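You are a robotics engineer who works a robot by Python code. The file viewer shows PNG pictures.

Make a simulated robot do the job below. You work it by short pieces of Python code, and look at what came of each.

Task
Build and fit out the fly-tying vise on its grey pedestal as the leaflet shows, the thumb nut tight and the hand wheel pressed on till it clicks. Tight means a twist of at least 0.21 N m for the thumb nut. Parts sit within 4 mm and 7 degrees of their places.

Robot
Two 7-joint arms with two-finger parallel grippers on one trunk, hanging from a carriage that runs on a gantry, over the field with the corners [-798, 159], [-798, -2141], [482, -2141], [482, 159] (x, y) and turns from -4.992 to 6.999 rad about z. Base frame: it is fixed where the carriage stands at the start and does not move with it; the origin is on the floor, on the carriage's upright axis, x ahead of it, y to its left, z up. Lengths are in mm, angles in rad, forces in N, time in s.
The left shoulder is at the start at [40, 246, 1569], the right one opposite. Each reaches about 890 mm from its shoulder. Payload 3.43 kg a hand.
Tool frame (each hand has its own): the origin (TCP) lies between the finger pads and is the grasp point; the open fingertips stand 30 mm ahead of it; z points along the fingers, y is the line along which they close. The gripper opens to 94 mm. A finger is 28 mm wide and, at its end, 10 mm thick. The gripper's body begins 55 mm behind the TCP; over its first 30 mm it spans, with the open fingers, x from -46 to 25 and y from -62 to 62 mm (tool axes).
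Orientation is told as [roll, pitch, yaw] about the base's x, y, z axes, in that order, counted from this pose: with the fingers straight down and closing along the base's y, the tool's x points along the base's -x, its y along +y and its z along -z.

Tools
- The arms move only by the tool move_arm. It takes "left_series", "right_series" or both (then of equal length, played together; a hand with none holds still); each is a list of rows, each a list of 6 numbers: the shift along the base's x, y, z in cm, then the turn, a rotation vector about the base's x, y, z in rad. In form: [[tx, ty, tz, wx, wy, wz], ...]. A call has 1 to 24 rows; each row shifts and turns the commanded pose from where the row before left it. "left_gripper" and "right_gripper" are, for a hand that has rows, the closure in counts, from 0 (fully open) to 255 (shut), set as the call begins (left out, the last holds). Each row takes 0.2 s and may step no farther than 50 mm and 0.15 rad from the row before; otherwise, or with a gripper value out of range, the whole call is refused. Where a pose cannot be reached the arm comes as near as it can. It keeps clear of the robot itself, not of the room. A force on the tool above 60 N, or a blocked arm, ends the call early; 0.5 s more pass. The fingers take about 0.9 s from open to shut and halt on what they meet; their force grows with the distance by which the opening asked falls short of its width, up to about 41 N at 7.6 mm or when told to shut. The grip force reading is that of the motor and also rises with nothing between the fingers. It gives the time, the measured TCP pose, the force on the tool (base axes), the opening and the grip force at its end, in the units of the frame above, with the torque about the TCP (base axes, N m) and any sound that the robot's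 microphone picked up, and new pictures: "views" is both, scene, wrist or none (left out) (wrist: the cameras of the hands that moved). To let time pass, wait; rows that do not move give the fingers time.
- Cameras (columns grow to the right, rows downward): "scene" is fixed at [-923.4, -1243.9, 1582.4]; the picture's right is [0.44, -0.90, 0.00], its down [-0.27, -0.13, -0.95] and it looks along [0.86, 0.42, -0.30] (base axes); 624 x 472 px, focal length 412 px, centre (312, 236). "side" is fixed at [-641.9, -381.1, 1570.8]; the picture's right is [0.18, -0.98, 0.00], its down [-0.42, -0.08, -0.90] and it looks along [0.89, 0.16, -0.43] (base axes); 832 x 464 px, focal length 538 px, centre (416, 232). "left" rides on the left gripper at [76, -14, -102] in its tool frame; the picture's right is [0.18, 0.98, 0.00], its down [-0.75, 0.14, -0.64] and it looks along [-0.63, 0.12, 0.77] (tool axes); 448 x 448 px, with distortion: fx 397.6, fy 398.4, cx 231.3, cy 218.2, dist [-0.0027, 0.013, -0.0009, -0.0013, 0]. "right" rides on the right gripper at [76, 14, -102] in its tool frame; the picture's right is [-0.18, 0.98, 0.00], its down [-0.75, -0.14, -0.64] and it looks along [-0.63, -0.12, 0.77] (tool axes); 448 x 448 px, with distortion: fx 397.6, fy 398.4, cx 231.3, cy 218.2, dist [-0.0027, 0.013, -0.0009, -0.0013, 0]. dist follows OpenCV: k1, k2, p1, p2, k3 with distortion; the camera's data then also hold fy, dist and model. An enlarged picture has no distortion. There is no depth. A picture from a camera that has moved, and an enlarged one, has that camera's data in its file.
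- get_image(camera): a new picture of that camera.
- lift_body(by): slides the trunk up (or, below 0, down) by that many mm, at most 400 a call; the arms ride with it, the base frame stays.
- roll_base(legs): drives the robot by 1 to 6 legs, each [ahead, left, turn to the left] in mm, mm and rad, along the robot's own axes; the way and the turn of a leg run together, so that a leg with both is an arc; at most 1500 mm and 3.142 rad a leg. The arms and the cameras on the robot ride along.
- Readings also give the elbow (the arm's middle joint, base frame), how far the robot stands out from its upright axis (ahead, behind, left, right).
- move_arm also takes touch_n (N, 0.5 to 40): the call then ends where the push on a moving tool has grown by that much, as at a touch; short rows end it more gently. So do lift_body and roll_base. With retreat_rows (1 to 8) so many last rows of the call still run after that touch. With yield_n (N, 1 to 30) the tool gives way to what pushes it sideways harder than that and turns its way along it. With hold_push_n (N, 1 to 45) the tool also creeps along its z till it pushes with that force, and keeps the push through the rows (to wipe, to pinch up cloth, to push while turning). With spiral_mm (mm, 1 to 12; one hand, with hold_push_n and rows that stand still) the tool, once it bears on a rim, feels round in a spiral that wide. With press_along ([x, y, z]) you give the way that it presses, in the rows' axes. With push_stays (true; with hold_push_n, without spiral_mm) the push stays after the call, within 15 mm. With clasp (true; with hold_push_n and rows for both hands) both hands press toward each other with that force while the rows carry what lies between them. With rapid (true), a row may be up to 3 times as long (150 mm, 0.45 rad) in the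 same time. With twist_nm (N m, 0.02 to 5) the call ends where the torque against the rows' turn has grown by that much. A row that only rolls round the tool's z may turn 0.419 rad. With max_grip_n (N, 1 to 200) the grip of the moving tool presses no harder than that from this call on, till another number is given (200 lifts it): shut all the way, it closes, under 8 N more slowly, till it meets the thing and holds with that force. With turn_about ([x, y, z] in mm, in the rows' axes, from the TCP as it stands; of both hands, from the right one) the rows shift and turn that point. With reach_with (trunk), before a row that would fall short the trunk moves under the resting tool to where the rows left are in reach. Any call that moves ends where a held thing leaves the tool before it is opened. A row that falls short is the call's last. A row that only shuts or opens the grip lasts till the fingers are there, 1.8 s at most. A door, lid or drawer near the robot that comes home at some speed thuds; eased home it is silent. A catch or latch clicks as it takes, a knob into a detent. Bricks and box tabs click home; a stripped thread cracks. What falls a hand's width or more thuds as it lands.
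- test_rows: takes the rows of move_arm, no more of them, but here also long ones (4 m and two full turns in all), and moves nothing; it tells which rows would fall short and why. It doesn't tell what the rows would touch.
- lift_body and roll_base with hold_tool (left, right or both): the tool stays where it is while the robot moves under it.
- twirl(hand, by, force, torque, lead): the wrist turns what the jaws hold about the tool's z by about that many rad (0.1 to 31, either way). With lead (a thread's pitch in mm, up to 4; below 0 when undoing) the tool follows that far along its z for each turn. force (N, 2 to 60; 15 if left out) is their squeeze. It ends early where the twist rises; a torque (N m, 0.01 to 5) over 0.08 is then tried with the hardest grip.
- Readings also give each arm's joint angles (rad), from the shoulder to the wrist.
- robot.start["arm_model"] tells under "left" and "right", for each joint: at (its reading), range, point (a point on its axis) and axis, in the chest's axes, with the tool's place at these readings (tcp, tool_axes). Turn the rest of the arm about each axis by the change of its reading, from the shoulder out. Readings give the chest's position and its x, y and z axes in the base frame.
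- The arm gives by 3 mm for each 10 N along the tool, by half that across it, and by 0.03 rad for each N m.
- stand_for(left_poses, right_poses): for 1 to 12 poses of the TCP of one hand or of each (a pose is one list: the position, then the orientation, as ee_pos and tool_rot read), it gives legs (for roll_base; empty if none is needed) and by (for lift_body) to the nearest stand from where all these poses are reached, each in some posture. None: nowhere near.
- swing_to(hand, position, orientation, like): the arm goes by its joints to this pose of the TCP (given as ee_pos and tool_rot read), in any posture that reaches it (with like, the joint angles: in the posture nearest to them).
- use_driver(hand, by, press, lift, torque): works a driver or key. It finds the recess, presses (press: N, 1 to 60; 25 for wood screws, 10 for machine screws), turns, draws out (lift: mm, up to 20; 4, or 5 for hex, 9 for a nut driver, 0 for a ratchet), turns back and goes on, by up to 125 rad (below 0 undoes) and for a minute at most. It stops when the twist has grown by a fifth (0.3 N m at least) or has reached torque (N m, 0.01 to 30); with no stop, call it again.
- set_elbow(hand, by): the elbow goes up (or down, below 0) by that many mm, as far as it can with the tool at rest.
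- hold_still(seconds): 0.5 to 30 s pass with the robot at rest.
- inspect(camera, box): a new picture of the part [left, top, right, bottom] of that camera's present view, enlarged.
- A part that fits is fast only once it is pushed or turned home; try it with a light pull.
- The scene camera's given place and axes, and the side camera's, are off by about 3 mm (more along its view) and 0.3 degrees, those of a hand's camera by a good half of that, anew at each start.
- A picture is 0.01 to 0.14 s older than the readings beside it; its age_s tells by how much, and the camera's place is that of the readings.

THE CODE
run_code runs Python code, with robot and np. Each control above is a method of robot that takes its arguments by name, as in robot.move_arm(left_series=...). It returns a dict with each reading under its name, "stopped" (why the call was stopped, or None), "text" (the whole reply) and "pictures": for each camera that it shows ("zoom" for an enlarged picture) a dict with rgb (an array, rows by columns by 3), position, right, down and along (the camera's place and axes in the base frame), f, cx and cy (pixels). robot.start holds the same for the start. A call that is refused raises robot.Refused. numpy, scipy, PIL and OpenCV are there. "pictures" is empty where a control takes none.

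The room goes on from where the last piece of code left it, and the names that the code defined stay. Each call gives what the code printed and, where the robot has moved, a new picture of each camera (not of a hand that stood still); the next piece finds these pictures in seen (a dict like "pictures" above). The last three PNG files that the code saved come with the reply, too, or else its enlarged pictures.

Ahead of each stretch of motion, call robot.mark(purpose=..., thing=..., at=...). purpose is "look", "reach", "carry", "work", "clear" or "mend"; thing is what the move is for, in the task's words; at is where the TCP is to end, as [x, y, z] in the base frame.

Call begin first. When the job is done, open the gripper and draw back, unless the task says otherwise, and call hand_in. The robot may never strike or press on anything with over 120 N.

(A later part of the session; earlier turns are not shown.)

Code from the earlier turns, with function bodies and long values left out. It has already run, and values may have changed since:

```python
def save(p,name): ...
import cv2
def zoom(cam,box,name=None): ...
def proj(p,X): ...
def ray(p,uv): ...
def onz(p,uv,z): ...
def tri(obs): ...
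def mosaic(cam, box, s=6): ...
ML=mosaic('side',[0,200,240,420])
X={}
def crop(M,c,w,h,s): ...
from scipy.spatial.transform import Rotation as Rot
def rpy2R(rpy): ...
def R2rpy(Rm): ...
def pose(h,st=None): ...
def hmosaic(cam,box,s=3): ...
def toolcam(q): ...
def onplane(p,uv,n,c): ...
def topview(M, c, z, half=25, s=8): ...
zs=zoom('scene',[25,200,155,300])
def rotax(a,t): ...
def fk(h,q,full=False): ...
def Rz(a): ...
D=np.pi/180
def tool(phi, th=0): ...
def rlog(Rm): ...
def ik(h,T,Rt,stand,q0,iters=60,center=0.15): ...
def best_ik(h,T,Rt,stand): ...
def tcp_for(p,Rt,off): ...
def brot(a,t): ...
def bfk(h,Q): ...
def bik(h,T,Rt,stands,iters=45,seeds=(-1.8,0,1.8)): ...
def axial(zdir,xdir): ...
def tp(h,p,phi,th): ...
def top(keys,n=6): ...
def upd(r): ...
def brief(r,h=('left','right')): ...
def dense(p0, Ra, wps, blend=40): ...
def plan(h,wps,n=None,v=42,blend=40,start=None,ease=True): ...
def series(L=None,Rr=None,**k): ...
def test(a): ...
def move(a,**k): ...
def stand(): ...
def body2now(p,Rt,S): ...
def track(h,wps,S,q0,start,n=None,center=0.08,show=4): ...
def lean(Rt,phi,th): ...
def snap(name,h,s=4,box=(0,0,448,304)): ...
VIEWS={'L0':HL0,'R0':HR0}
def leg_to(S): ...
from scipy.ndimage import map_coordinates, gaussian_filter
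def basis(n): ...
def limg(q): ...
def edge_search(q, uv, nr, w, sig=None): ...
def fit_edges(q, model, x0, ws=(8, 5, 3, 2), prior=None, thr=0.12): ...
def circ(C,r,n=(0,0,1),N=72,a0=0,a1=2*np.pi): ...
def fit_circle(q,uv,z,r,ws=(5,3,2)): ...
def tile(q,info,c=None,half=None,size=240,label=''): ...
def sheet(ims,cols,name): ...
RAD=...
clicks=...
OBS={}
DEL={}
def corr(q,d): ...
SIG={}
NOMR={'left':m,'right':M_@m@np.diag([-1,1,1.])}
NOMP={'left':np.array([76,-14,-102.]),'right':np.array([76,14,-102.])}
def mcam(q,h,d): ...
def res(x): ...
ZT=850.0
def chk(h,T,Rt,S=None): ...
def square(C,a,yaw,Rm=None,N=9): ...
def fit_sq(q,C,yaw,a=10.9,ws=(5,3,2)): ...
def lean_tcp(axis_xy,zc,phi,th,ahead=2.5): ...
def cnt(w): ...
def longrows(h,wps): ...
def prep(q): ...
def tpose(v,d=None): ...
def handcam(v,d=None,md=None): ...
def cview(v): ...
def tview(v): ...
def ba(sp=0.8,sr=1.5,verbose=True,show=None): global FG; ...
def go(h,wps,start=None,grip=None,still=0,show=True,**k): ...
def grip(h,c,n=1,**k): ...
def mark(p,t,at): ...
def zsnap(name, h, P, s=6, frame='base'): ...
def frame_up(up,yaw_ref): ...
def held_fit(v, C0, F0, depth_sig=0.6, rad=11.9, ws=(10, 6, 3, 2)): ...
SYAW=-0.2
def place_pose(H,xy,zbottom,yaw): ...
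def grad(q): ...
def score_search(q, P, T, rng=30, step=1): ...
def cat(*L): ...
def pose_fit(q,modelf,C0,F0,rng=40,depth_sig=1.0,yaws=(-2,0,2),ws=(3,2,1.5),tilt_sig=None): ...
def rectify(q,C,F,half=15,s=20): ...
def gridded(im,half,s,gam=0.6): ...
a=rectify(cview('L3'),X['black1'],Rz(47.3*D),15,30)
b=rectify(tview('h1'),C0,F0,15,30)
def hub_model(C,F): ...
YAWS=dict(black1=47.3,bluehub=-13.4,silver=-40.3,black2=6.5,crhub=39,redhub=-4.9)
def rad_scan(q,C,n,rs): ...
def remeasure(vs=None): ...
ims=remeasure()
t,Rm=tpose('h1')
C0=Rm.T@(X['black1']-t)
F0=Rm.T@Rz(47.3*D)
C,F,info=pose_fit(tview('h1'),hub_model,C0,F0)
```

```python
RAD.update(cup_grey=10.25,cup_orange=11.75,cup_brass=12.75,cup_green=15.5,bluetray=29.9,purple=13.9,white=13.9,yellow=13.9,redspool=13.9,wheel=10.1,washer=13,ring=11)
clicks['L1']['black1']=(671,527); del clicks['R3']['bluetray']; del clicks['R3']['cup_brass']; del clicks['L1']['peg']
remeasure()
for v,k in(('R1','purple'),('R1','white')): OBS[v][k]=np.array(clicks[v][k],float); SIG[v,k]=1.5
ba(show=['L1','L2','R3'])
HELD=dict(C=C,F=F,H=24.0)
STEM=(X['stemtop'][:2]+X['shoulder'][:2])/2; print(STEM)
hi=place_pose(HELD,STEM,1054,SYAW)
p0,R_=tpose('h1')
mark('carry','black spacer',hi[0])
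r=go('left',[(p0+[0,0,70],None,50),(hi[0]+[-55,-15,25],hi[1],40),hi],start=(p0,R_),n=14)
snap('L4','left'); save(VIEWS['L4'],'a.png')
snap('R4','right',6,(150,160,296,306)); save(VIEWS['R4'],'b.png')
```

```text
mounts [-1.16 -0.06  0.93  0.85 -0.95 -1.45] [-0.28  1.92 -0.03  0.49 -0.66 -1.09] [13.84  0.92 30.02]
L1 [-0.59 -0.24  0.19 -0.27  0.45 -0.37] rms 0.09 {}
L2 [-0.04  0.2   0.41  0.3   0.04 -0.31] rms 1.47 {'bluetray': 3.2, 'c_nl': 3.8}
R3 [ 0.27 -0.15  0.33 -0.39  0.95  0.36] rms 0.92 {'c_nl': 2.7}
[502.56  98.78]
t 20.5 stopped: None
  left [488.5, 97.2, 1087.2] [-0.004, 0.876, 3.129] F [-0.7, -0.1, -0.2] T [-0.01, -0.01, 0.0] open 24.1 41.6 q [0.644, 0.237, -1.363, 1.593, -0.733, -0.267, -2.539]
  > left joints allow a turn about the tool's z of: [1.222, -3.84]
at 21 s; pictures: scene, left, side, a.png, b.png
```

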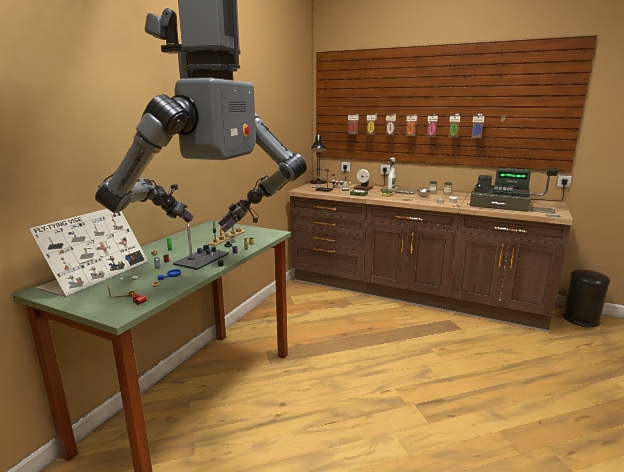

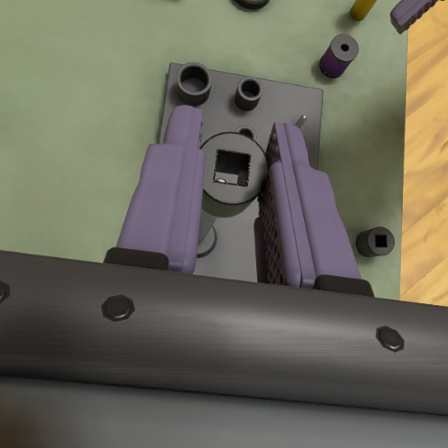

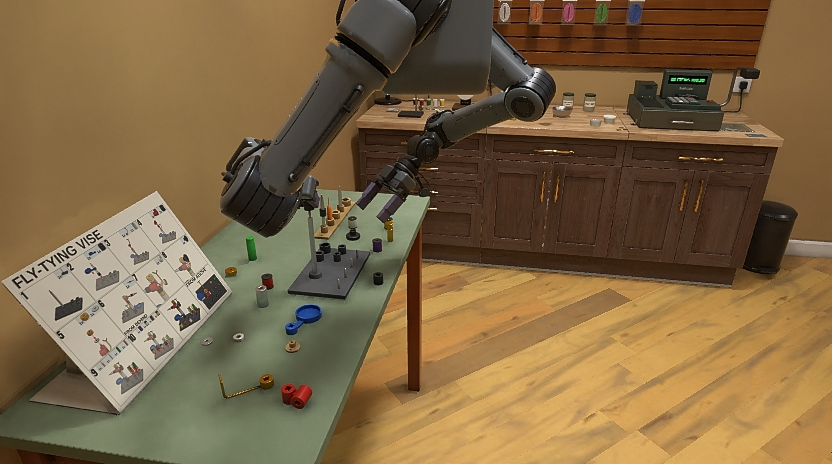

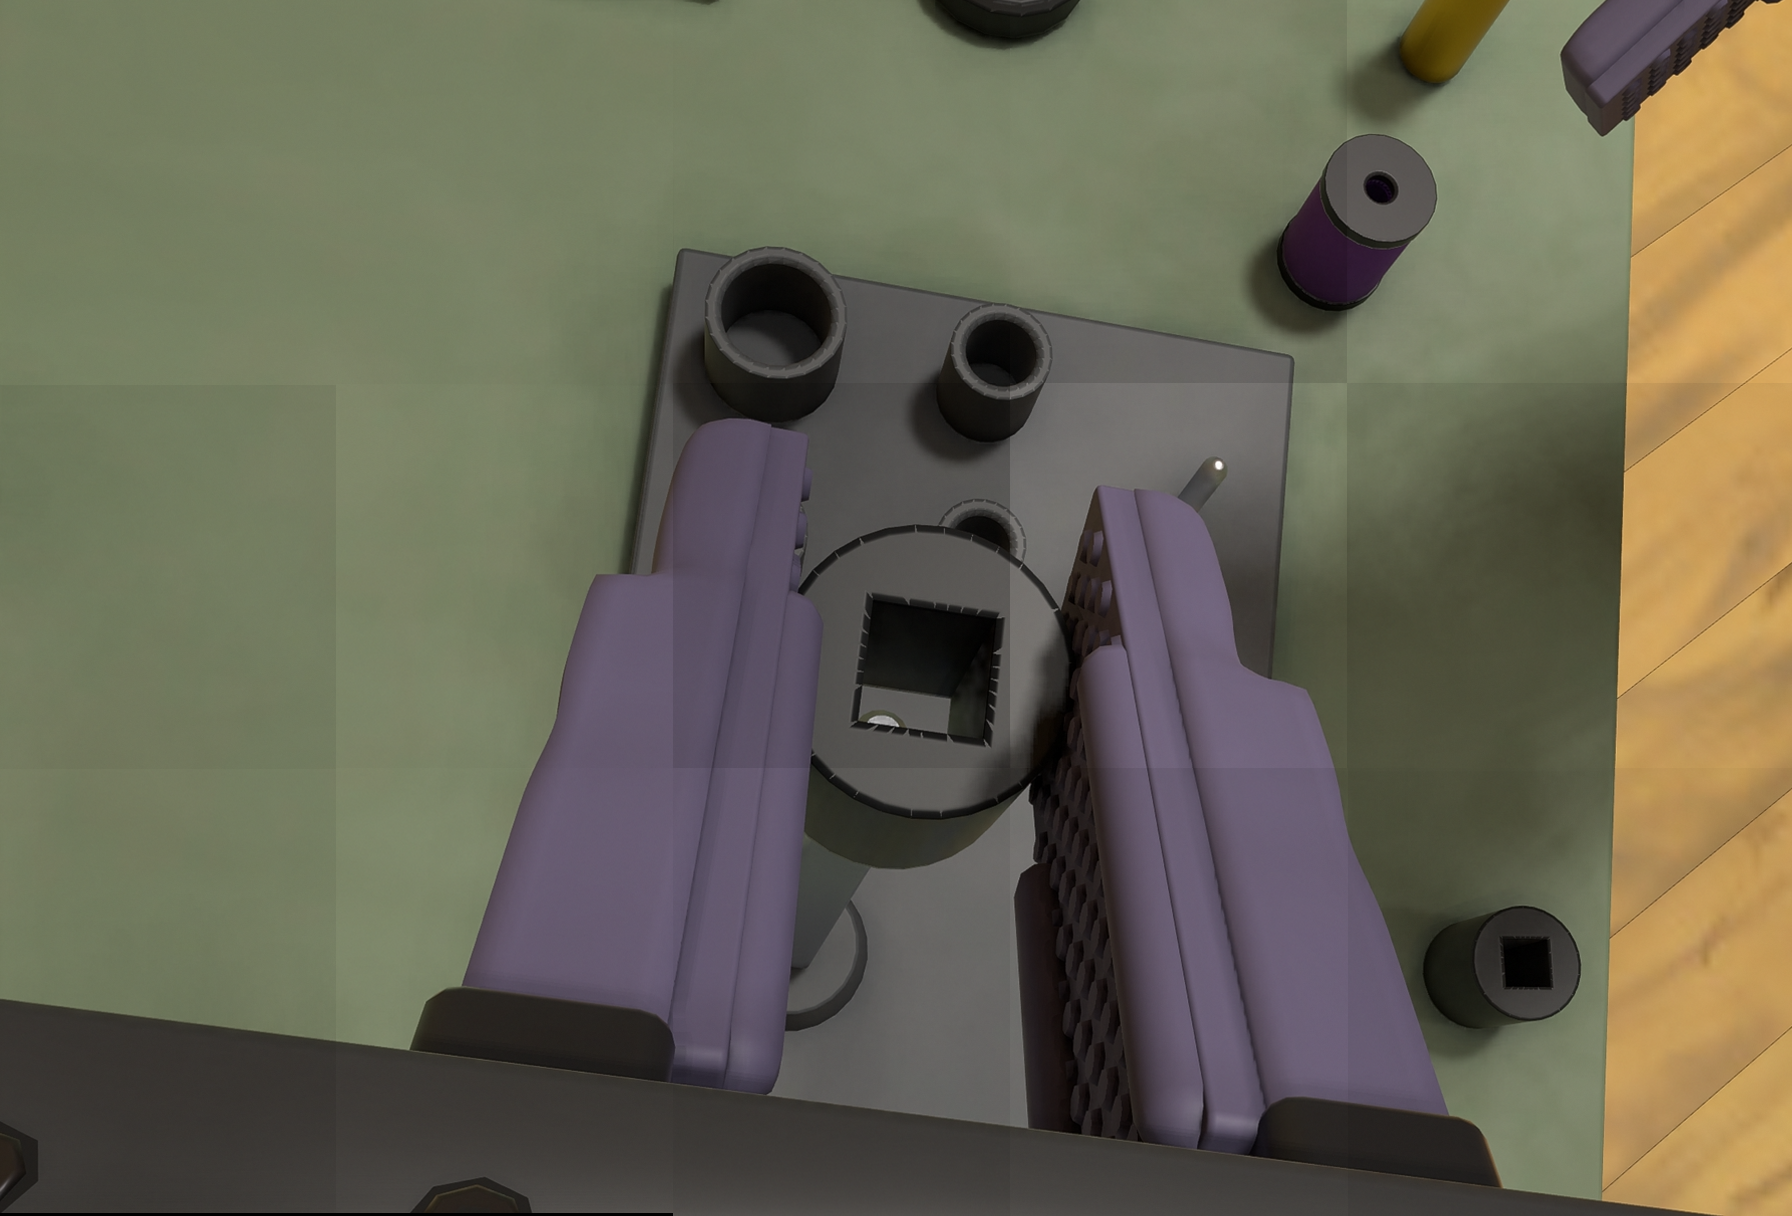

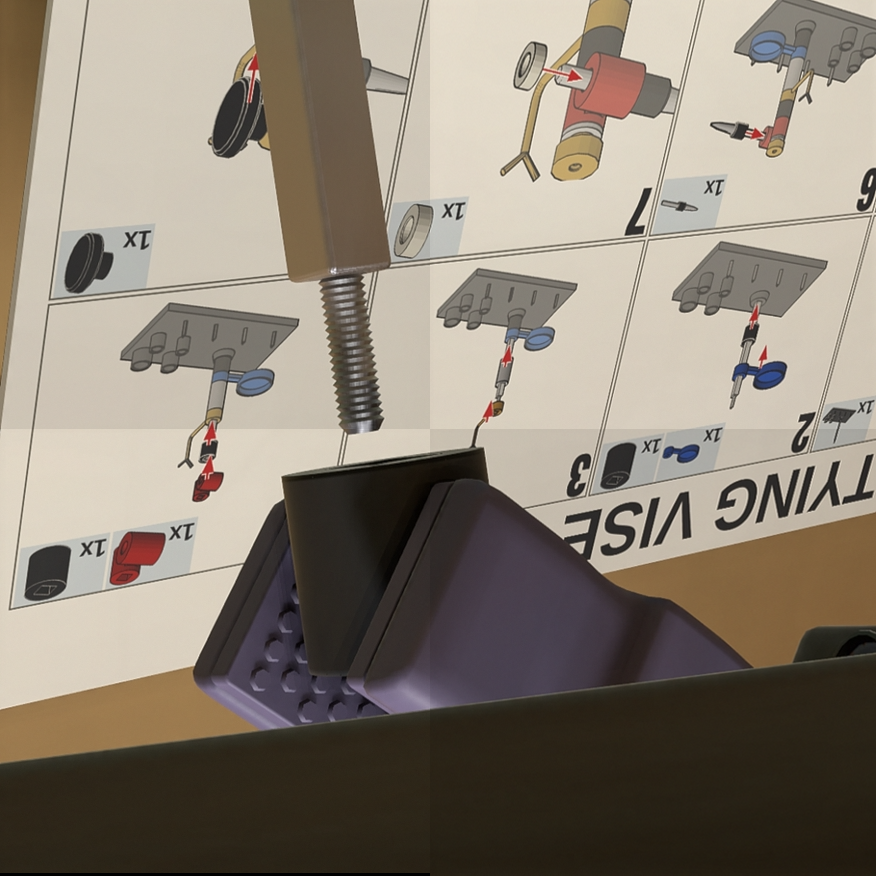

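```python
clicks['L4']=dict(cup_green=(776,313),cup_orange=(1001,352),purple=(1380,187),pin4=(1219,465),black2=(1527,962),c_fr=(1294,356))
remeasure(['L4']); ba(show=['L4','R3'])
t,Rm=tpose('L4'); C4,F4,info=pose_fit(tview('L4'),hub_model,C,F,rng=8,depth_sig=0.3); print(C4,info['d'],info['rot'],info['inl'])
top_=t+Rm@C4; Fw=Rm@F4; bot=top_-24*Fw[:,2]; print('top',top_,'bottom',bot,'rot deg',rlog(Fw)/D, X['stemtop'],X['shoulder'])
q=cview('L4'); ims=[tile(q,dict(mod=np.vstack([proj(q,circ(X['stemtop'],r,N=40)[0]) for r in(2.0,3)])),size=500,half=60)]
def same_as(v,ref):
    q=VIEWS[v]; limg(q); c=cview(ref); o=dict(q)
    for k in('position','right','down','along'): o[k]=c[k]
    return o
def cyl_sil(q,C,axis,r,h0,h1,N=12):
    axis=np.array(axis,float); d=np.array(C)-q['position']; d-=axis*(d@axis); L=np.linalg.norm(d); d/=L; e=np.cross(axis,d)
    P=[]
    for s in(-1,1):
        o=r*(s*e*np.sqrt(1-(r/L)**2)-d*r/L)
        P+=[np.array(C)+o+axis*h for h in np.linspace(h0,h1,N)]
    return np.array(P),np.tile(axis,(2*N,1))
def stem_edges(q,xy,z0,z1,N=15,a=5.0):
    cs=[np.array([xy[0],xy[1],0])+Rz(SYAW*D)@[sx*a,sy*a,0] for sx in(-1,1) for sy in(-1,1)]
    d=np.array([xy[0],xy[1],0])-q['position']; e=np.array([-d[1],d[0],0]); s=[(c-q['position'])@e/((c-q['position'])[:2]@d[:2]) for c in cs]
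    P=[cs[i]+[0,0,z] for i in(int(np.argmin(s)),int(np.argmax(s))) for z in np.linspace(z0,z1,N)]
    return np.array(P),np.tile([0,0,1.],(2*N,1))
qr=same_as('R4','R3'); d=np.r_[STEM,0]-qr['position']; d[2]=0; d/=np.linalg.norm(d); e=np.array([-d[1],d[0],0]); print('e',e)
x,i1=fit_edges(qr,lambda x:stem_edges(qr,STEM+x[0]*e[:2],995,1026,a=x[1]),[0,5.0],(6,3,2)); print('stem lateral, half side',x,i1['inl'])
x2,i2=fit_edges(qr,lambda x:cat(cyl_sil(qr,bot+x[0]*e,Fw[:,2],13,0.7,3.0,8),circ(bot+x[0]*e+[0,0,x[1]],13,Fw[:,2],60)),[0,0],(10,5,3,2)); print('part lateral',x2,i2['inl'],(bot+x2[0]*e-np.r_[STEM,0])@e)
ims.append(tile(qr,dict(mod=np.vstack([i1['mod'],i2['mod'],proj(qr,[X['stemtop'],X['shoulder']])])),size=500,c=(370,380),half=200))
sheet(ims,2,'a.png')
```

```text
mounts [-1.18 -0.05  1.05  0.78 -1.3  -1.3 ] [-0.3   1.87  0.05  0.3  -0.87 -1.3 ] [13.83  0.89 30.  ]
L4 [ 0.09 -0.36 -0.98  0.52  0.4  -0.75] rms 0.43 {}
R3 [ 0.29 -0.12  0.45 -0.43  0.84  0.44] rms 0.92 {'c_nl': 2.7}
[ 1.73 -0.1  14.61] [ 0.16  0.   -0.16] [0.   0.   0.07] 0.8260869565217391
top [ 500.7    98.32 1077.6 ] bottom [ 500.51   98.31 1053.6 ] rot deg [-0.02  0.46 -0.02] [ 502.55   98.93 1048.67] [ 502.35   98.85 1028.07]
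e [-0.81 -0.58  0.  ]
stem lateral, half side [-0.08  4.7 ] 0.9
part lateral [-0.05 -0.51] 0.8421052631578947 1.8876488070278432
at 21 s; pictures: a.png
```

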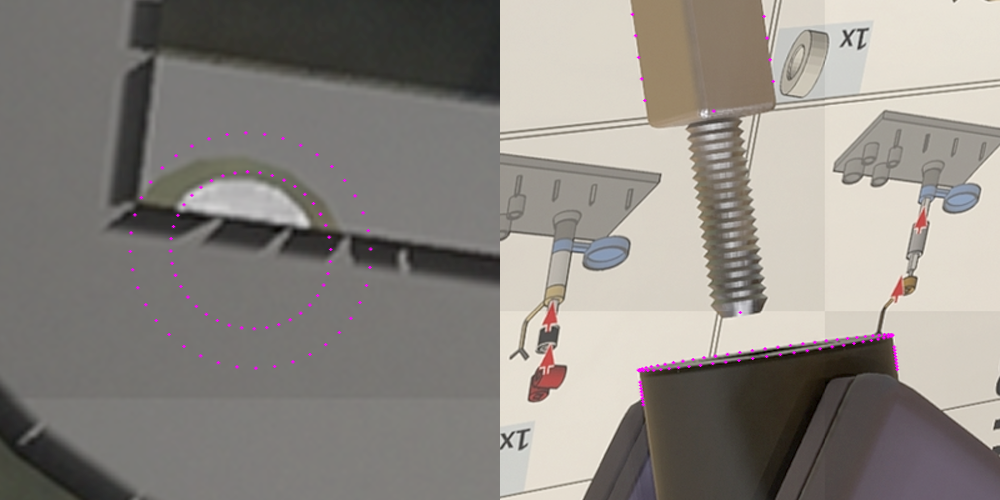

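```python
HELD=dict(C=C4,F=F4,H=24.0); STEM=np.array([502.5,99.0])
p1=place_pose(HELD,STEM,1051,SYAW); p2=place_pose(HELD,STEM,1031.5,SYAW)
def rows_to(start,poses):
    p,Rm=start; out=[]
    for P,Q in poses:
        out.append([float(x) for x in np.r_[(np.array(P)-p)/10,rlog(Q@Rm.T)]]); p,Rm=np.array(P,float),Q
    return out
mark('carry','black spacer',p2[0])
rows=rows_to(tpose('L4'),[p1]+[place_pose(HELD,STEM,z,SYAW) for z in(1044,1036,1031.5)])
r=move({'left_series':rows})
def obs_pair(n,h='left',ref='R3',zb=1031.5):
    zsnap('h'+n,h,HELD['C'],5,'tool'); o='right' if h=='left' else 'left'
    zsnap('o'+n,o,[STEM[0],STEM[1],zb],6)
obs_pair('2')
sheet([VIEWS['h2']['rgb'],VIEWS['o2']['rgb']],2,'a.png')
```

```text
t 21.7 stopped: None
  left [490.8, 99.7, 1061.7] [-0.01, 0.883, 3.124] F [0.2, 0.6, 0.6] T [-0.01, 0.0, 0.0] open 24.1 41.0 q [0.625, 0.222, -1.386, 1.517, -0.684, -0.225, -2.602]
  > left joints allow a turn about the tool's z of: [1.222, -3.665]
at 22 s; pictures: scene, left, side, a.png
```

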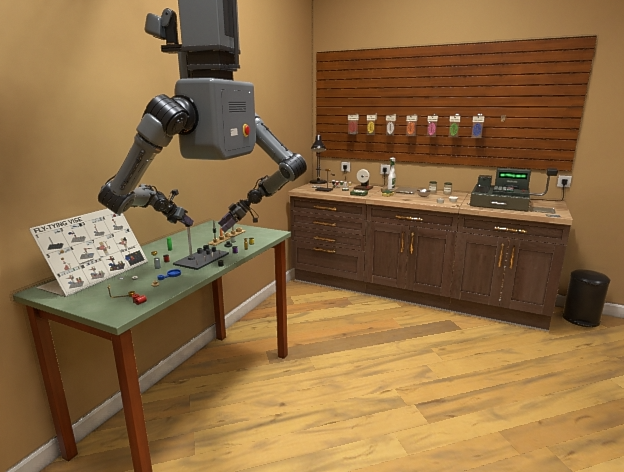

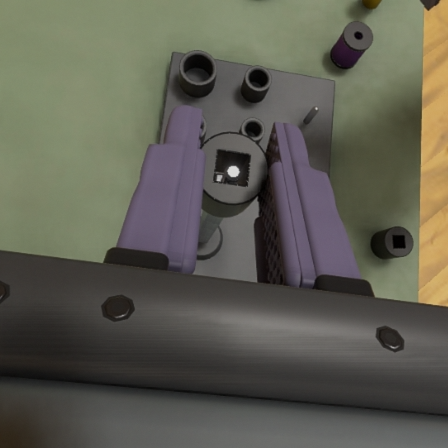

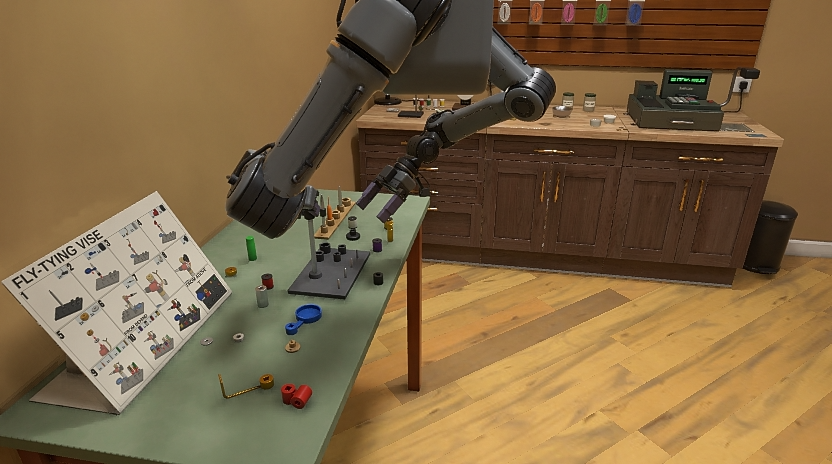

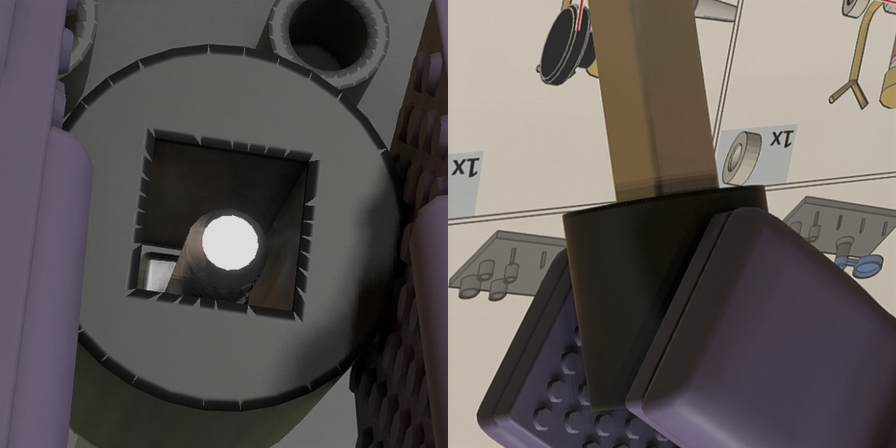

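```python
def auto_click(v,names,rng=14):
    q=cview(v); H,W=q['rgb'].shape[:2]; cl={}
    for k in names:
        u=proj(q,X[k])
        if not(0<u[0]<W and 0<u[1]<H): continue
        if k in YAWS: sh,sc=score_search(q,*hub_model(X[k],Rz(YAWS[k]*D)),rng=rng)
        else: sh,sc=score_search(q,*circ(X[k],RAD[k]),rng=rng)
        cl[k]=tuple(u+sh)
    clicks[v]=cl; return cl
snap('L5','left')
print(auto_click('L5',['cup_green','cup_orange','purple','black2'],20))
ims=remeasure(['L5']); ba(show=['L5'])
t,Rm=tpose('L5'); print(t,R2rpy(Rm)*1000)
C5,F5,info=pose_fit(tview('h2'),hub_model,C4,F4,rng=8,depth_sig=0.3); print(C5,info['d'],info['rot'],info['inl'])
top_=t+Rm@C5; Fw=Rm@F5; bot=top_-24*Fw[:,2]; print('top',top_,'bottom',bot,'rot deg',rlog(Fw)/D)
q=same_as('h2','L5'); u,rr,i3=fit_circle(q,(230,242),1048.65,2.0,ws=(6,3,2)); print('stud',onz(q,u,1048.65),rr,i3['inl'])
qr=same_as('o2','R3')
x,i1=fit_edges(qr,lambda x:stem_edges(qr,STEM+x[0]*e[:2],1005,1024,a=x[1]),[0,4.7],(6,3,2)); print('stem lateral, half side',x,i1['inl'])
x2,i2=fit_edges(qr,lambda x:cat(cyl_sil(qr,bot+x[0]*e,Fw[:,2],13,0.7,3.0,8),circ(bot+x[0]*e+[0,0,x[1]],13,Fw[:,2],60)),[0,0],(10,5,3,2)); print('part lateral',x2,i2['inl'],(bot+x2[0]*e-np.r_[STEM,0])@e)
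sheet([tile(q,dict(mod=np.vstack([info['mod'],i3['mod']])),size=600),tile(qr,dict(mod=np.vstack([i1['mod'],i2['mod']])),size=600)],2,'a.png')
```

```text
{'cup_green': (np.float64(791.8768466276873), np.float64(267.6041615005896)), 'cup_orange': (np.float64(1033.6765313830597), np.float64(310.2857517952567)), 'purple': (np.float64(1435.6167202118395), np.float64(139.62969390222247)), 'black2': (np.float64(1598.0773761175813), np.float64(965.1999651417168))}
mounts [-1.13 -0.07  1.05  0.64 -1.73 -1.37] [-0.28  1.88  0.01  0.37 -0.94 -1.31] [13.84  0.89 29.97]
L5 [-0.53 -0.18 -0.32 -0.16  0.66  0.21] rms 0.07 {}
[ 490.08  100.19 1061.2 ] [ -10.04  882.28 3124.21]
[ 1.69 -0.09 14.65] [ 0.   -0.02 -0.06] [ 0.   -0.   -0.11] 0.7554347826086957
top [ 502.47  100.21 1053.19] bottom [ 502.47  100.3  1029.19] rot deg [ 0.21  0.   -0.12]
stud [ 502.67   99.17 1048.65] 2.0065421053904773 1.0
stem lateral, half side [0.03 4.7 ] 0.9666666666666667
part lateral [ 0.16 -0.67] 0.6973684210526315 -0.5738126033658149
at 22 s; pictures: a.png
```

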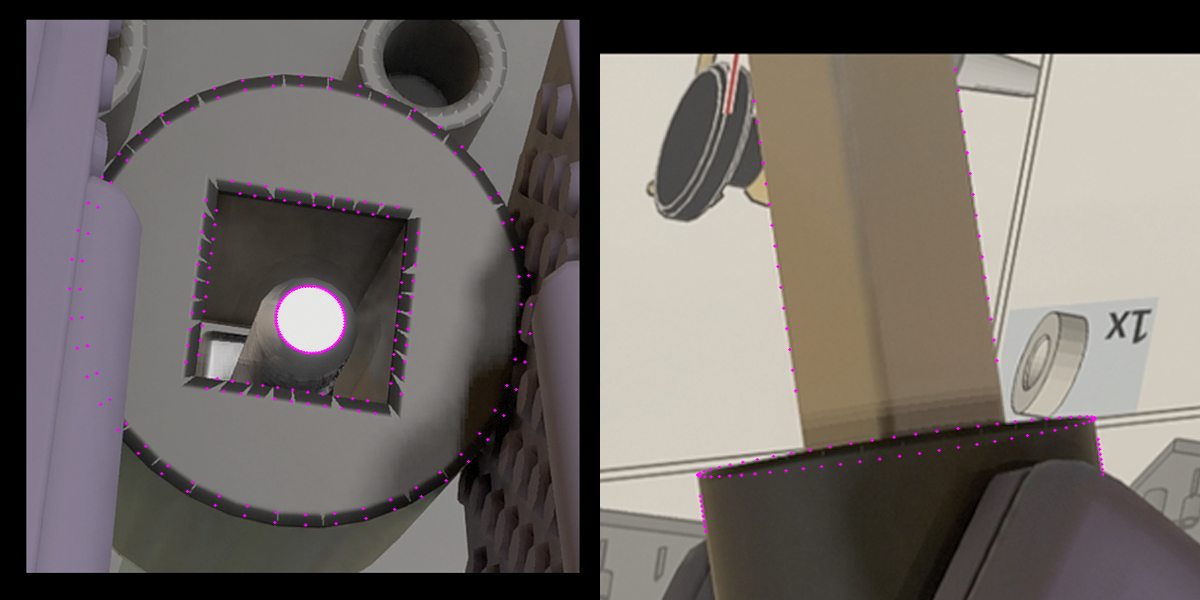

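```python
mark('carry','black spacer',t+[0.2,-1.1,-12])
rows=[[0.02,-0.11,0.0,-0.002,0,0.001],[0,0,0,0,0,0]]+[[0,0,-0.2,0,0,0]]*2+[[0,0,-0.4,0,0,0]]*2
r=move({'left_series':rows},touch_n=5)
obs_pair('3',zb=1020)
sheet([VIEWS['h3']['rgb'],VIEWS['o3']['rgb']],2,'a.png')
```

```text
t 23.3 stopped: None
  left [491.1, 99.5, 1052.3] [0.003, 0.886, 3.135] F [-0.6, 0.2, -0.1] T [0.02, 0.04, 0.04] open 24.1 40.7 q [0.618, 0.215, -1.395, 1.485, -0.67, -0.204, -2.62]
  > left joints allow a turn about the tool's z of: [1.222, -3.491]
at 23 s; pictures: scene, left, side, a.png
```

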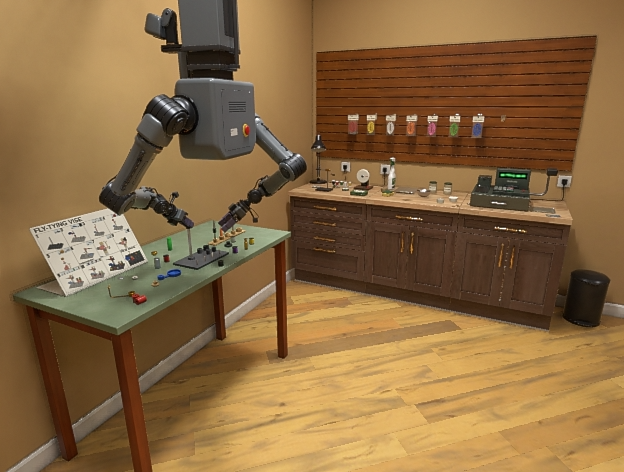

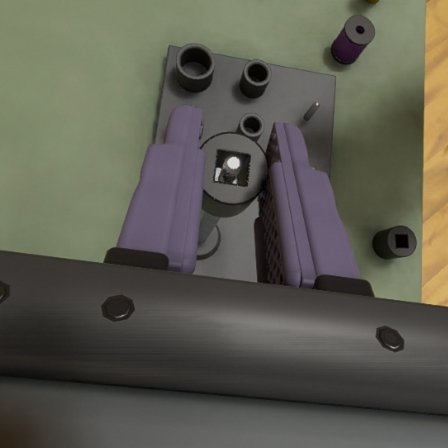

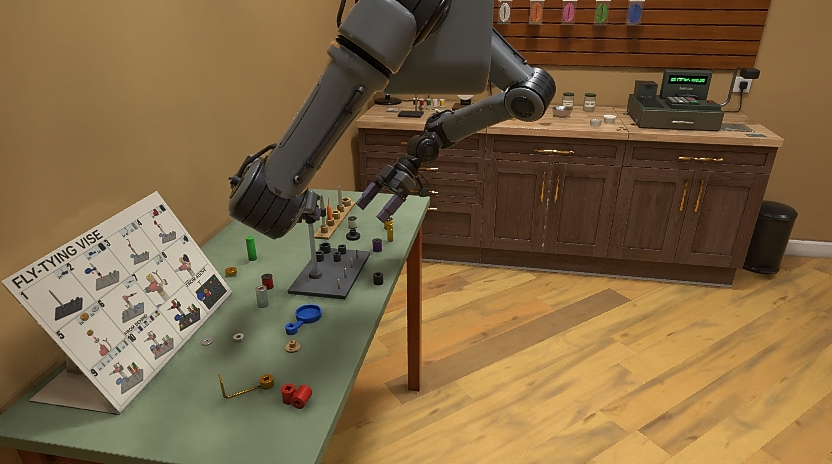

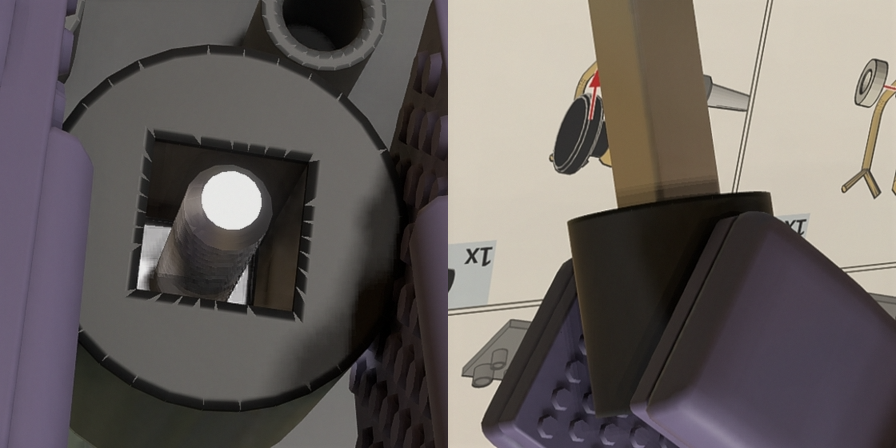

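```python
q=cview('L2'); x,i1=fit_edges(q,lambda x:circ([STEM[0],STEM[1],x[0]],x[1]),[874,13],(10,6,3,2)); print(x,i1['inl'])
q2=cview('R1'); x2,i2=fit_edges(q2,lambda x:circ([STEM[0],STEM[1],x[0]],x[1]),[874,13],(8,5,3,2)); print(x2,i2['inl'])
sheet([tile(q,i1,size=400),tile(q2,i2,size=400)],2,'a.png')
t,Rm=tpose('h3'); print((t+Rm@C5)[2]-24)
```

```text
[873.36  15.01] 0.6527777777777778
[872.98  15.19] 0.875
1019.716038838252
at 23 s; pictures: a.png
```

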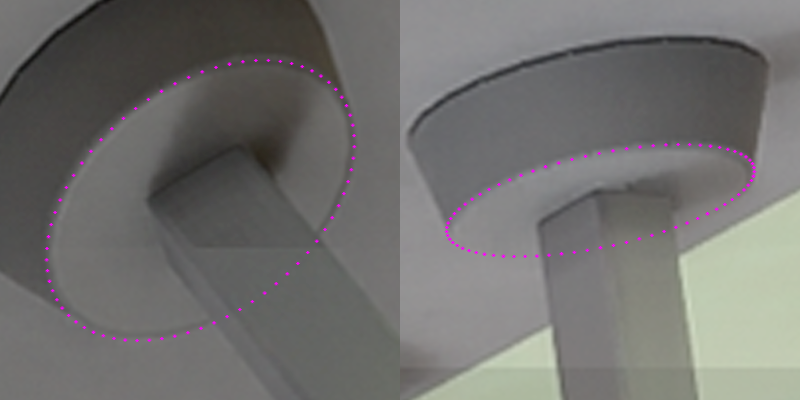

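```python
mark('carry','black spacer',t-[0,0,147])
rows=[[0,0,-1.0,0,0,0]]*14+[[0,0,-0.4,0,0,0],[0,0,-0.2,0,0,0],[0,0,-0.2,0,0,0]]
r=move({'left_series':rows},touch_n=7)
```

```text
t 30.4 stopped: stopped in row 17 (left hand): the force on the tool changed by as much as was asked; the commanded pose now lies on the row's line, as far along as the tool got
  left [489.7, 100.7, 906.2] [0.003, 0.886, 3.135] F [-0.4, -2.1, 1.1] T [0.0, 0.0, 0.0] open 24.1 40.8 q [0.632, -0.002, -1.735, 0.888, -0.358, 0.187, -2.681]
  > left joints allow a turn about the tool's z of: [1.047, -2.793]
  > stopped in row 17 (left hand): the force on the tool changed by as much as was asked; the commanded pose now lies on the row's line, as far along as the tool got
at 30 s; pictures: scene, left, side
```

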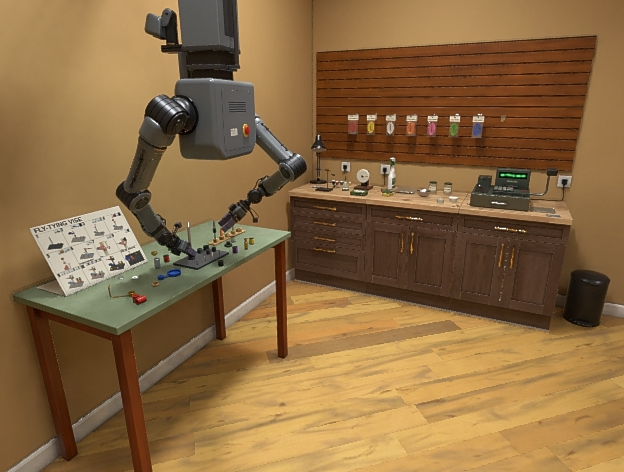

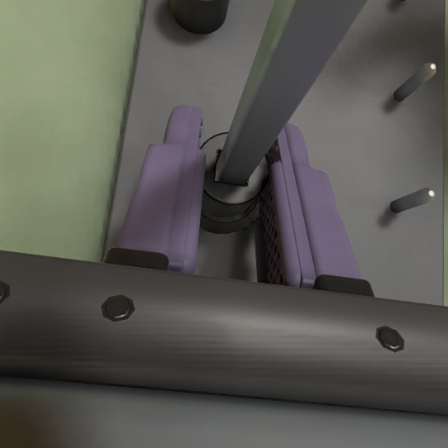

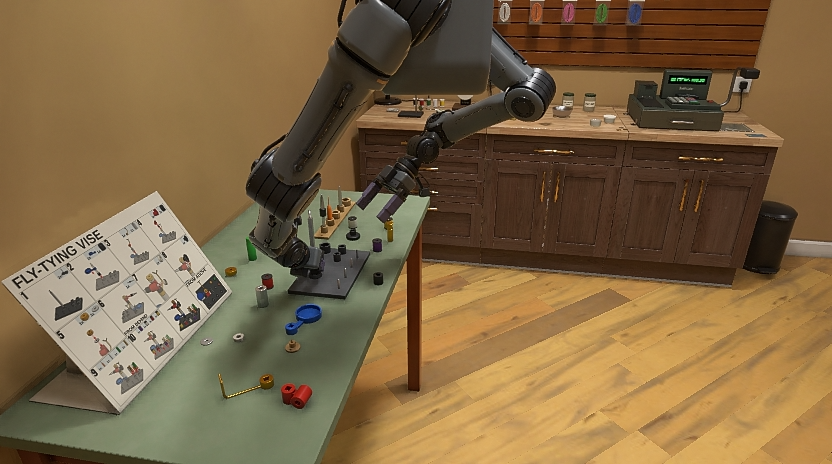

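```python
def boxpts(lo,hi,st=5):
    g=[np.linspace(lo[i],hi[i],max(2,int((hi[i]-lo[i])/st)+1)) for i in range(3)]
    P=np.stack(np.meshgrid(*g,indexing='ij'),-1).reshape(-1,3)
    m=((P==np.array(lo))|(P==np.array(hi))).any(1); return P[m]
def handpts(h,w):
    P={}
    P['finger']=np.vstack([boxpts([-14,w/2,0],[14,w/2+10,30],3.5)*[1,s,1] for s in(1,-1)]+[boxpts([-15,w/2,-55],[15,w/2+17,3],5)*[1,s,1] for s in(1,-1)])
    P['body']=np.vstack([boxpts([-46,-62,-85],[25,62,-55],6),boxpts([-46,-58,-115],[30,58,-85],8)])
    cam=boxpts([-16,-16,-32],[16,16,2],5)@NOMR[h].T+NOMP[h]
    stalk=np.linspace(NOMP[h]-30*NOMR[h][:,2],[35,0,-135],8)
    P['cam']=np.vstack([cam,stalk])
    a=np.linspace(0,2*np.pi,24,endpoint=False)
    wr=np.vstack([np.stack([42*np.cos(a),42*np.sin(a),np.full(24,z)],1) for z in range(-165,-114,10)])
    sp=np.array([[np.cos(u)*np.cos(v),np.sin(u)*np.cos(v),np.sin(v)] for u in a for v in np.linspace(-1.4,1.4,9)])*55+[0,0,-190]
    P['wrist']=np.vstack([wr,sp]); return P
OB={}
def setob(k,xy,r,zt,zb=ZT): OB[k]=('v',np.array(xy[:2],float),r,zb,zt)
for k,r_ in dict(black2=13,silver=13,bluehub=13,bluetray=30,crhub=13,redhub=13,redspool=14,purple=14,white=14,yellow=14,nut=15,ring=11,washer=13,brass=11,green=11,cup_brass=13,cup_green=15.5,cup_grey=10.5,cup_orange=12,pin1=3,pin2=3,pin3=3,pin4=3,peg=16,jawtip=11,orangetip=13,greytip=12,rack3=14,rack5=16,crtip=12).items(): setob(k,X[k],r_,X[k][2])
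setob('wheel',X['wheel'],25,862); setob('wheelhub',X['wheel'],10,876); setob('stem',STEM,7,1049); setob('stack',STEM,13,897); setob('redbarrel',[73,-31],20,878)
OB['plate']=('b',np.array([424,-7,ZT]),np.array([660,143,862.]))
OB['table']=('b',np.array([-130,-125,800]),np.array([1150,500,ZT]))
def obdist(o,P):
    if o[0]=='v':
        a=np.linalg.norm(P[:,:2]-o[1],axis=1)-o[2]; b=np.maximum(P[:,2]-o[4],o[3]-P[:,2])
    elif o[0]=='b':
        d=np.maximum(o[1]-P,P-o[2]); return np.linalg.norm(np.maximum(d,0),axis=1)+np.minimum(d.max(1),0)
    elif o[0]=='c':
        A,B,r=o[1:]; L=np.linalg.norm(B-A); u=(B-A)/L; s=(P-A)@u; a=np.linalg.norm(P-A-s[:,None]*u,axis=1)-r; b=np.maximum(-s,s-L)
    elif o[0]=='leaf':
        n=np.array([0,-0.894,0.449]); a=(P-[0,279,855])@n; b=np.max([P[:,0]-405,-20-P[:,0],P[:,2]-1120],0)
    return np.hypot(np.maximum(a,0),np.maximum(b,0))+np.minimum(np.maximum(a,b),0)
OB['leaflet']=('leaf',)
def clear(h,rows,w,start=None,skip=(),lim=15,extra=None,sub=3):
    p,Rm=start or pose(h); HP=handpts(h,w); best={}
    if extra is not None: HP['held']=extra
    for i,row in enumerate(rows):
        for s in range(sub):
            p=p+np.array(row[:3])*10/sub; Rm=Rot.from_rotvec(np.array(row[3:])/sub).as_matrix()@Rm
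            for n,P in HP.items():
                W=P@Rm.T+p
                for k,o in OB.items():
                    if k in skip: continue
                    d=obdist(o,W).min()
                    if d<lim and d<best.get((n,k),(99,))[0]: best[n,k]=(round(float(d),1),i+1)
    print('close:',best)
print(tri([(cview('R3'),(674,322)),(dict(corr(ML,DEL['side'])),(1394,551))]),tri([(cview('R3'),(576,1114)),(corr(zs,DEL['scene']),(447,28))]))
G=lean_tcp(X['bluehub'],ZT+2.8,155,48,2.0); pre=(G[0]+[10,-5,45],G[1])
p0,R_=pose('left')
wps=[(p0-55*R_[:,2],None,25),(np.array([350,70,985.]),tool(70,42),120),pre]
rows=plan('left',wps); test({'left_series':rows}); clear('left',rows,48)
test(longrows('left',wps+[G]))
```

```text
(array([402.27, 281.98, 854.9 ]), [np.float64(0.1375116624386713), np.float64(0.13751166243886698)]) (array([ 402.41,  431.52, 1113.74]), [np.float64(0.03463518664958288), np.float64(0.03463518664957597)])
{'left_series': 24} every row is in reach
close: {('finger', 'stack'): (9.4, 1)}
{'left_series': 4} left hand would fall short: row 4 (row 4: the arm would meet the robot's body; short by 47.0 mm and 0.0 rad; another posture of the arm reaches the last pose; with reach_with the robot looks for a place from which the rows are in reach)
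at 30 s; pictures: scene, side
```

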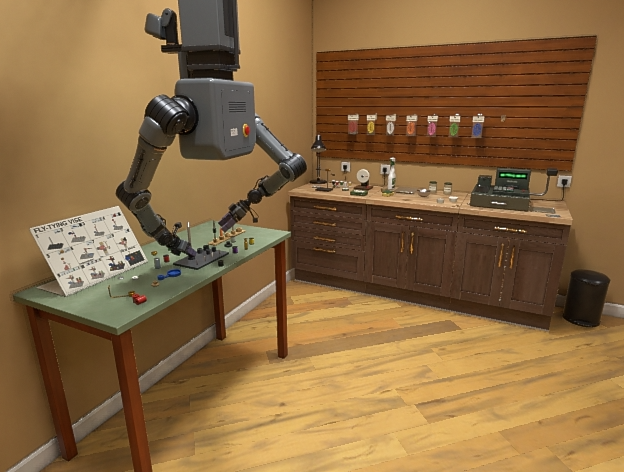

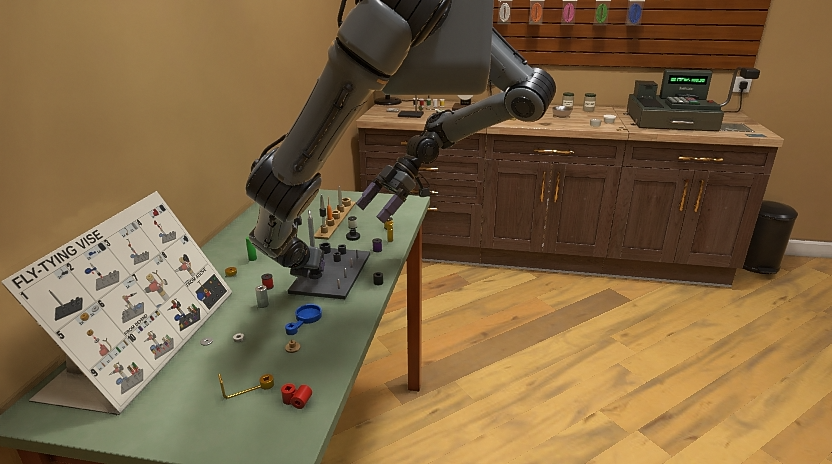

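```python
for phi,th in((155,48),(150,48),(146,48),(146,45),(155,44),(165,45)):
    G=lean_tcp(X['bluehub'],ZT+2.8,phi,th,2.0); pre=(G[0]+[10,-5,45],G[1])
    wps=[(p0-55*R_[:,2],None,25),(np.array([350,70,985.]),tool(70,42),120),pre]
    print(phi,th,chk('left',*G)); test(longrows('left',wps+[G]))
```

```text
155 48 (0.28, array([ 0.44, -0.12, -1.66,  0.84, -0.46, -1.64, -0.19]))
{'left_series': 4} left hand would fall short: row 4 (row 4: the arm would meet the robot's body; short by 47.0 mm and 0.0 rad; another posture of the arm reaches the last pose; with reach_with the robot looks for a place from which the rows are in reach)
150 48 (0.31, array([ 0.46, -0.09, -1.72,  0.9 , -0.48, -1.62, -0.2 ]))
{'left_series': 4} left hand would fall short: row 4 (row 4: the arm would meet the robot's body; short by 31.0 mm and 0.0 rad; another posture of the arm reaches the last pose; with reach_with the robot looks for a place from which the rows are in reach)
146 48 (0.33, array([ 0.47, -0.07, -1.77,  0.94, -0.48, -1.61, -0.21]))
{'left_series': 4} every row is in reach
146 45 (0.37, array([ 0.48, -0.03, -1.74,  1.  , -0.47, -1.59, -0.24]))
{'left_series': 4} every row is in reach
155 44 (0.34, array([ 0.44, -0.06, -1.61,  0.93, -0.48, -1.62, -0.21]))
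{'left_series': 4} left hand would fall short: row 4 (row 4: the arm would meet the robot's body; short by 22.0 mm and 0.0 rad; another posture of the arm reaches the last pose; with reach_with the robot looks for a place from which the rows are in reach)
165 45 (0.27, array([ 0.41, -0.13, -1.5 ,  0.81, -0.44, -1.65, -0.18]))
{'left_series': 4} left hand would fall short: row 3 (row 3: the arm would meet the robot's body; short by 5.0 mm and 0.122 rad; another posture of the arm reaches the last pose; with reach_with the robot looks for a place from which the rows are in reach)
at 30 s; pictures: scene, side
```

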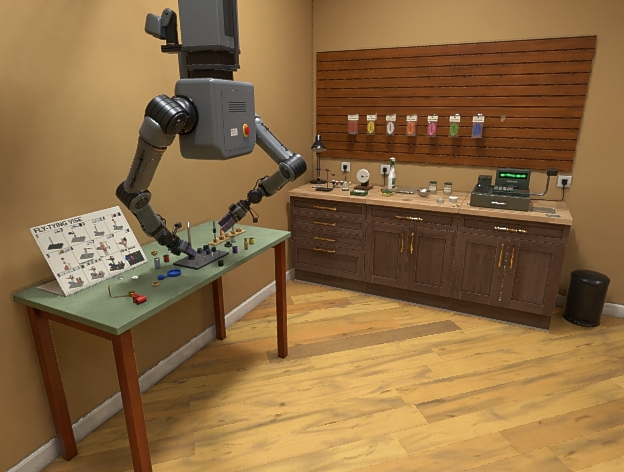

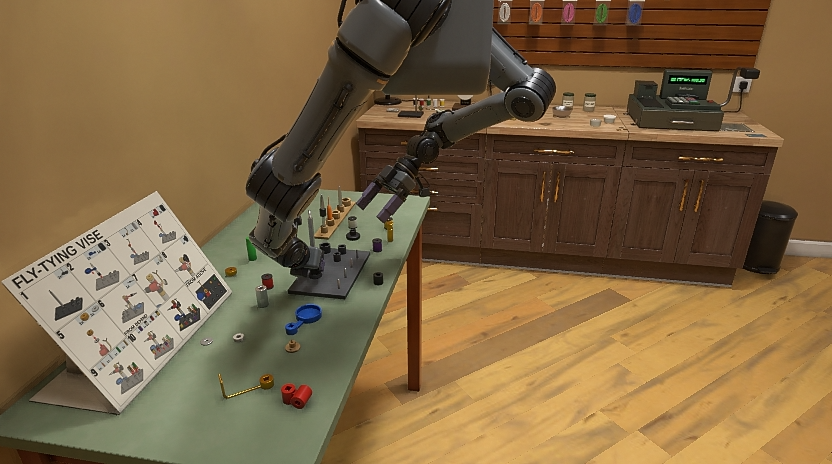

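```python
G=lean_tcp(X['bluehub'],ZT+2.8,146,46,2.0); pre=(G[0]+[10,-7,45],G[1])
wps=[(p0-55*R_[:,2],None,25),(np.array([355,70,985.]),tool(65,43),120),pre]
hi=lean_tcp(STEM,1057,146-166.6,46,2); lo=lean_tcp(STEM,900,146-166.6,46,2)
r1=test(longrows('left',wps+[G,(G[0]+[0,0,70],None),(np.array([350,70,1050.]),tool(65,46)),hi,lo]))
rows=plan('left',wps); r2=test({'left_series':rows}); clear('left',rows,48)
if 'every row' in r1['text'] and 'every row' in r2['text']:
    mark('clear','black spacer',wps[0][0]); grip('left',cnt(48))
    mark('reach','blue tray',pre[0]); r=move({'left_series':rows})
    snap('L6','left'); save(VIEWS['L6'],'a.png')
```

```text
{'left_series': 8} every row is in reach
{'left_series': 23} every row is in reach
close: {('finger', 'stack'): (9.4, 1)}
t 31.2 stopped: None
  left [489.6, 100.8, 906.1] [0.003, 0.886, 3.133] F [0.1, 0.5, 0.2] T [-0.01, -0.02, 0.0] open 48.2 0.2 q [0.632, -0.002, -1.735, 0.888, -0.358, 0.187, -2.683]
  > left joints allow a turn about the tool's z of: [1.047, -2.793]
t 37.1 stopped: None
  left [296.9, 59.0, 928.9] [-0.007, 0.801, -0.602] F [0.6, -0.4, 0.4] T [-0.01, 0.01, -0.01] open 48.2 0.0 q [0.459, -0.105, -2.086, 0.991, 1.203, -1.775, -1.641]
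  > left joints allow a turn about the tool's z of: [3.491, -0.524]
at 37 s; pictures: scene, left, side, a.png
```

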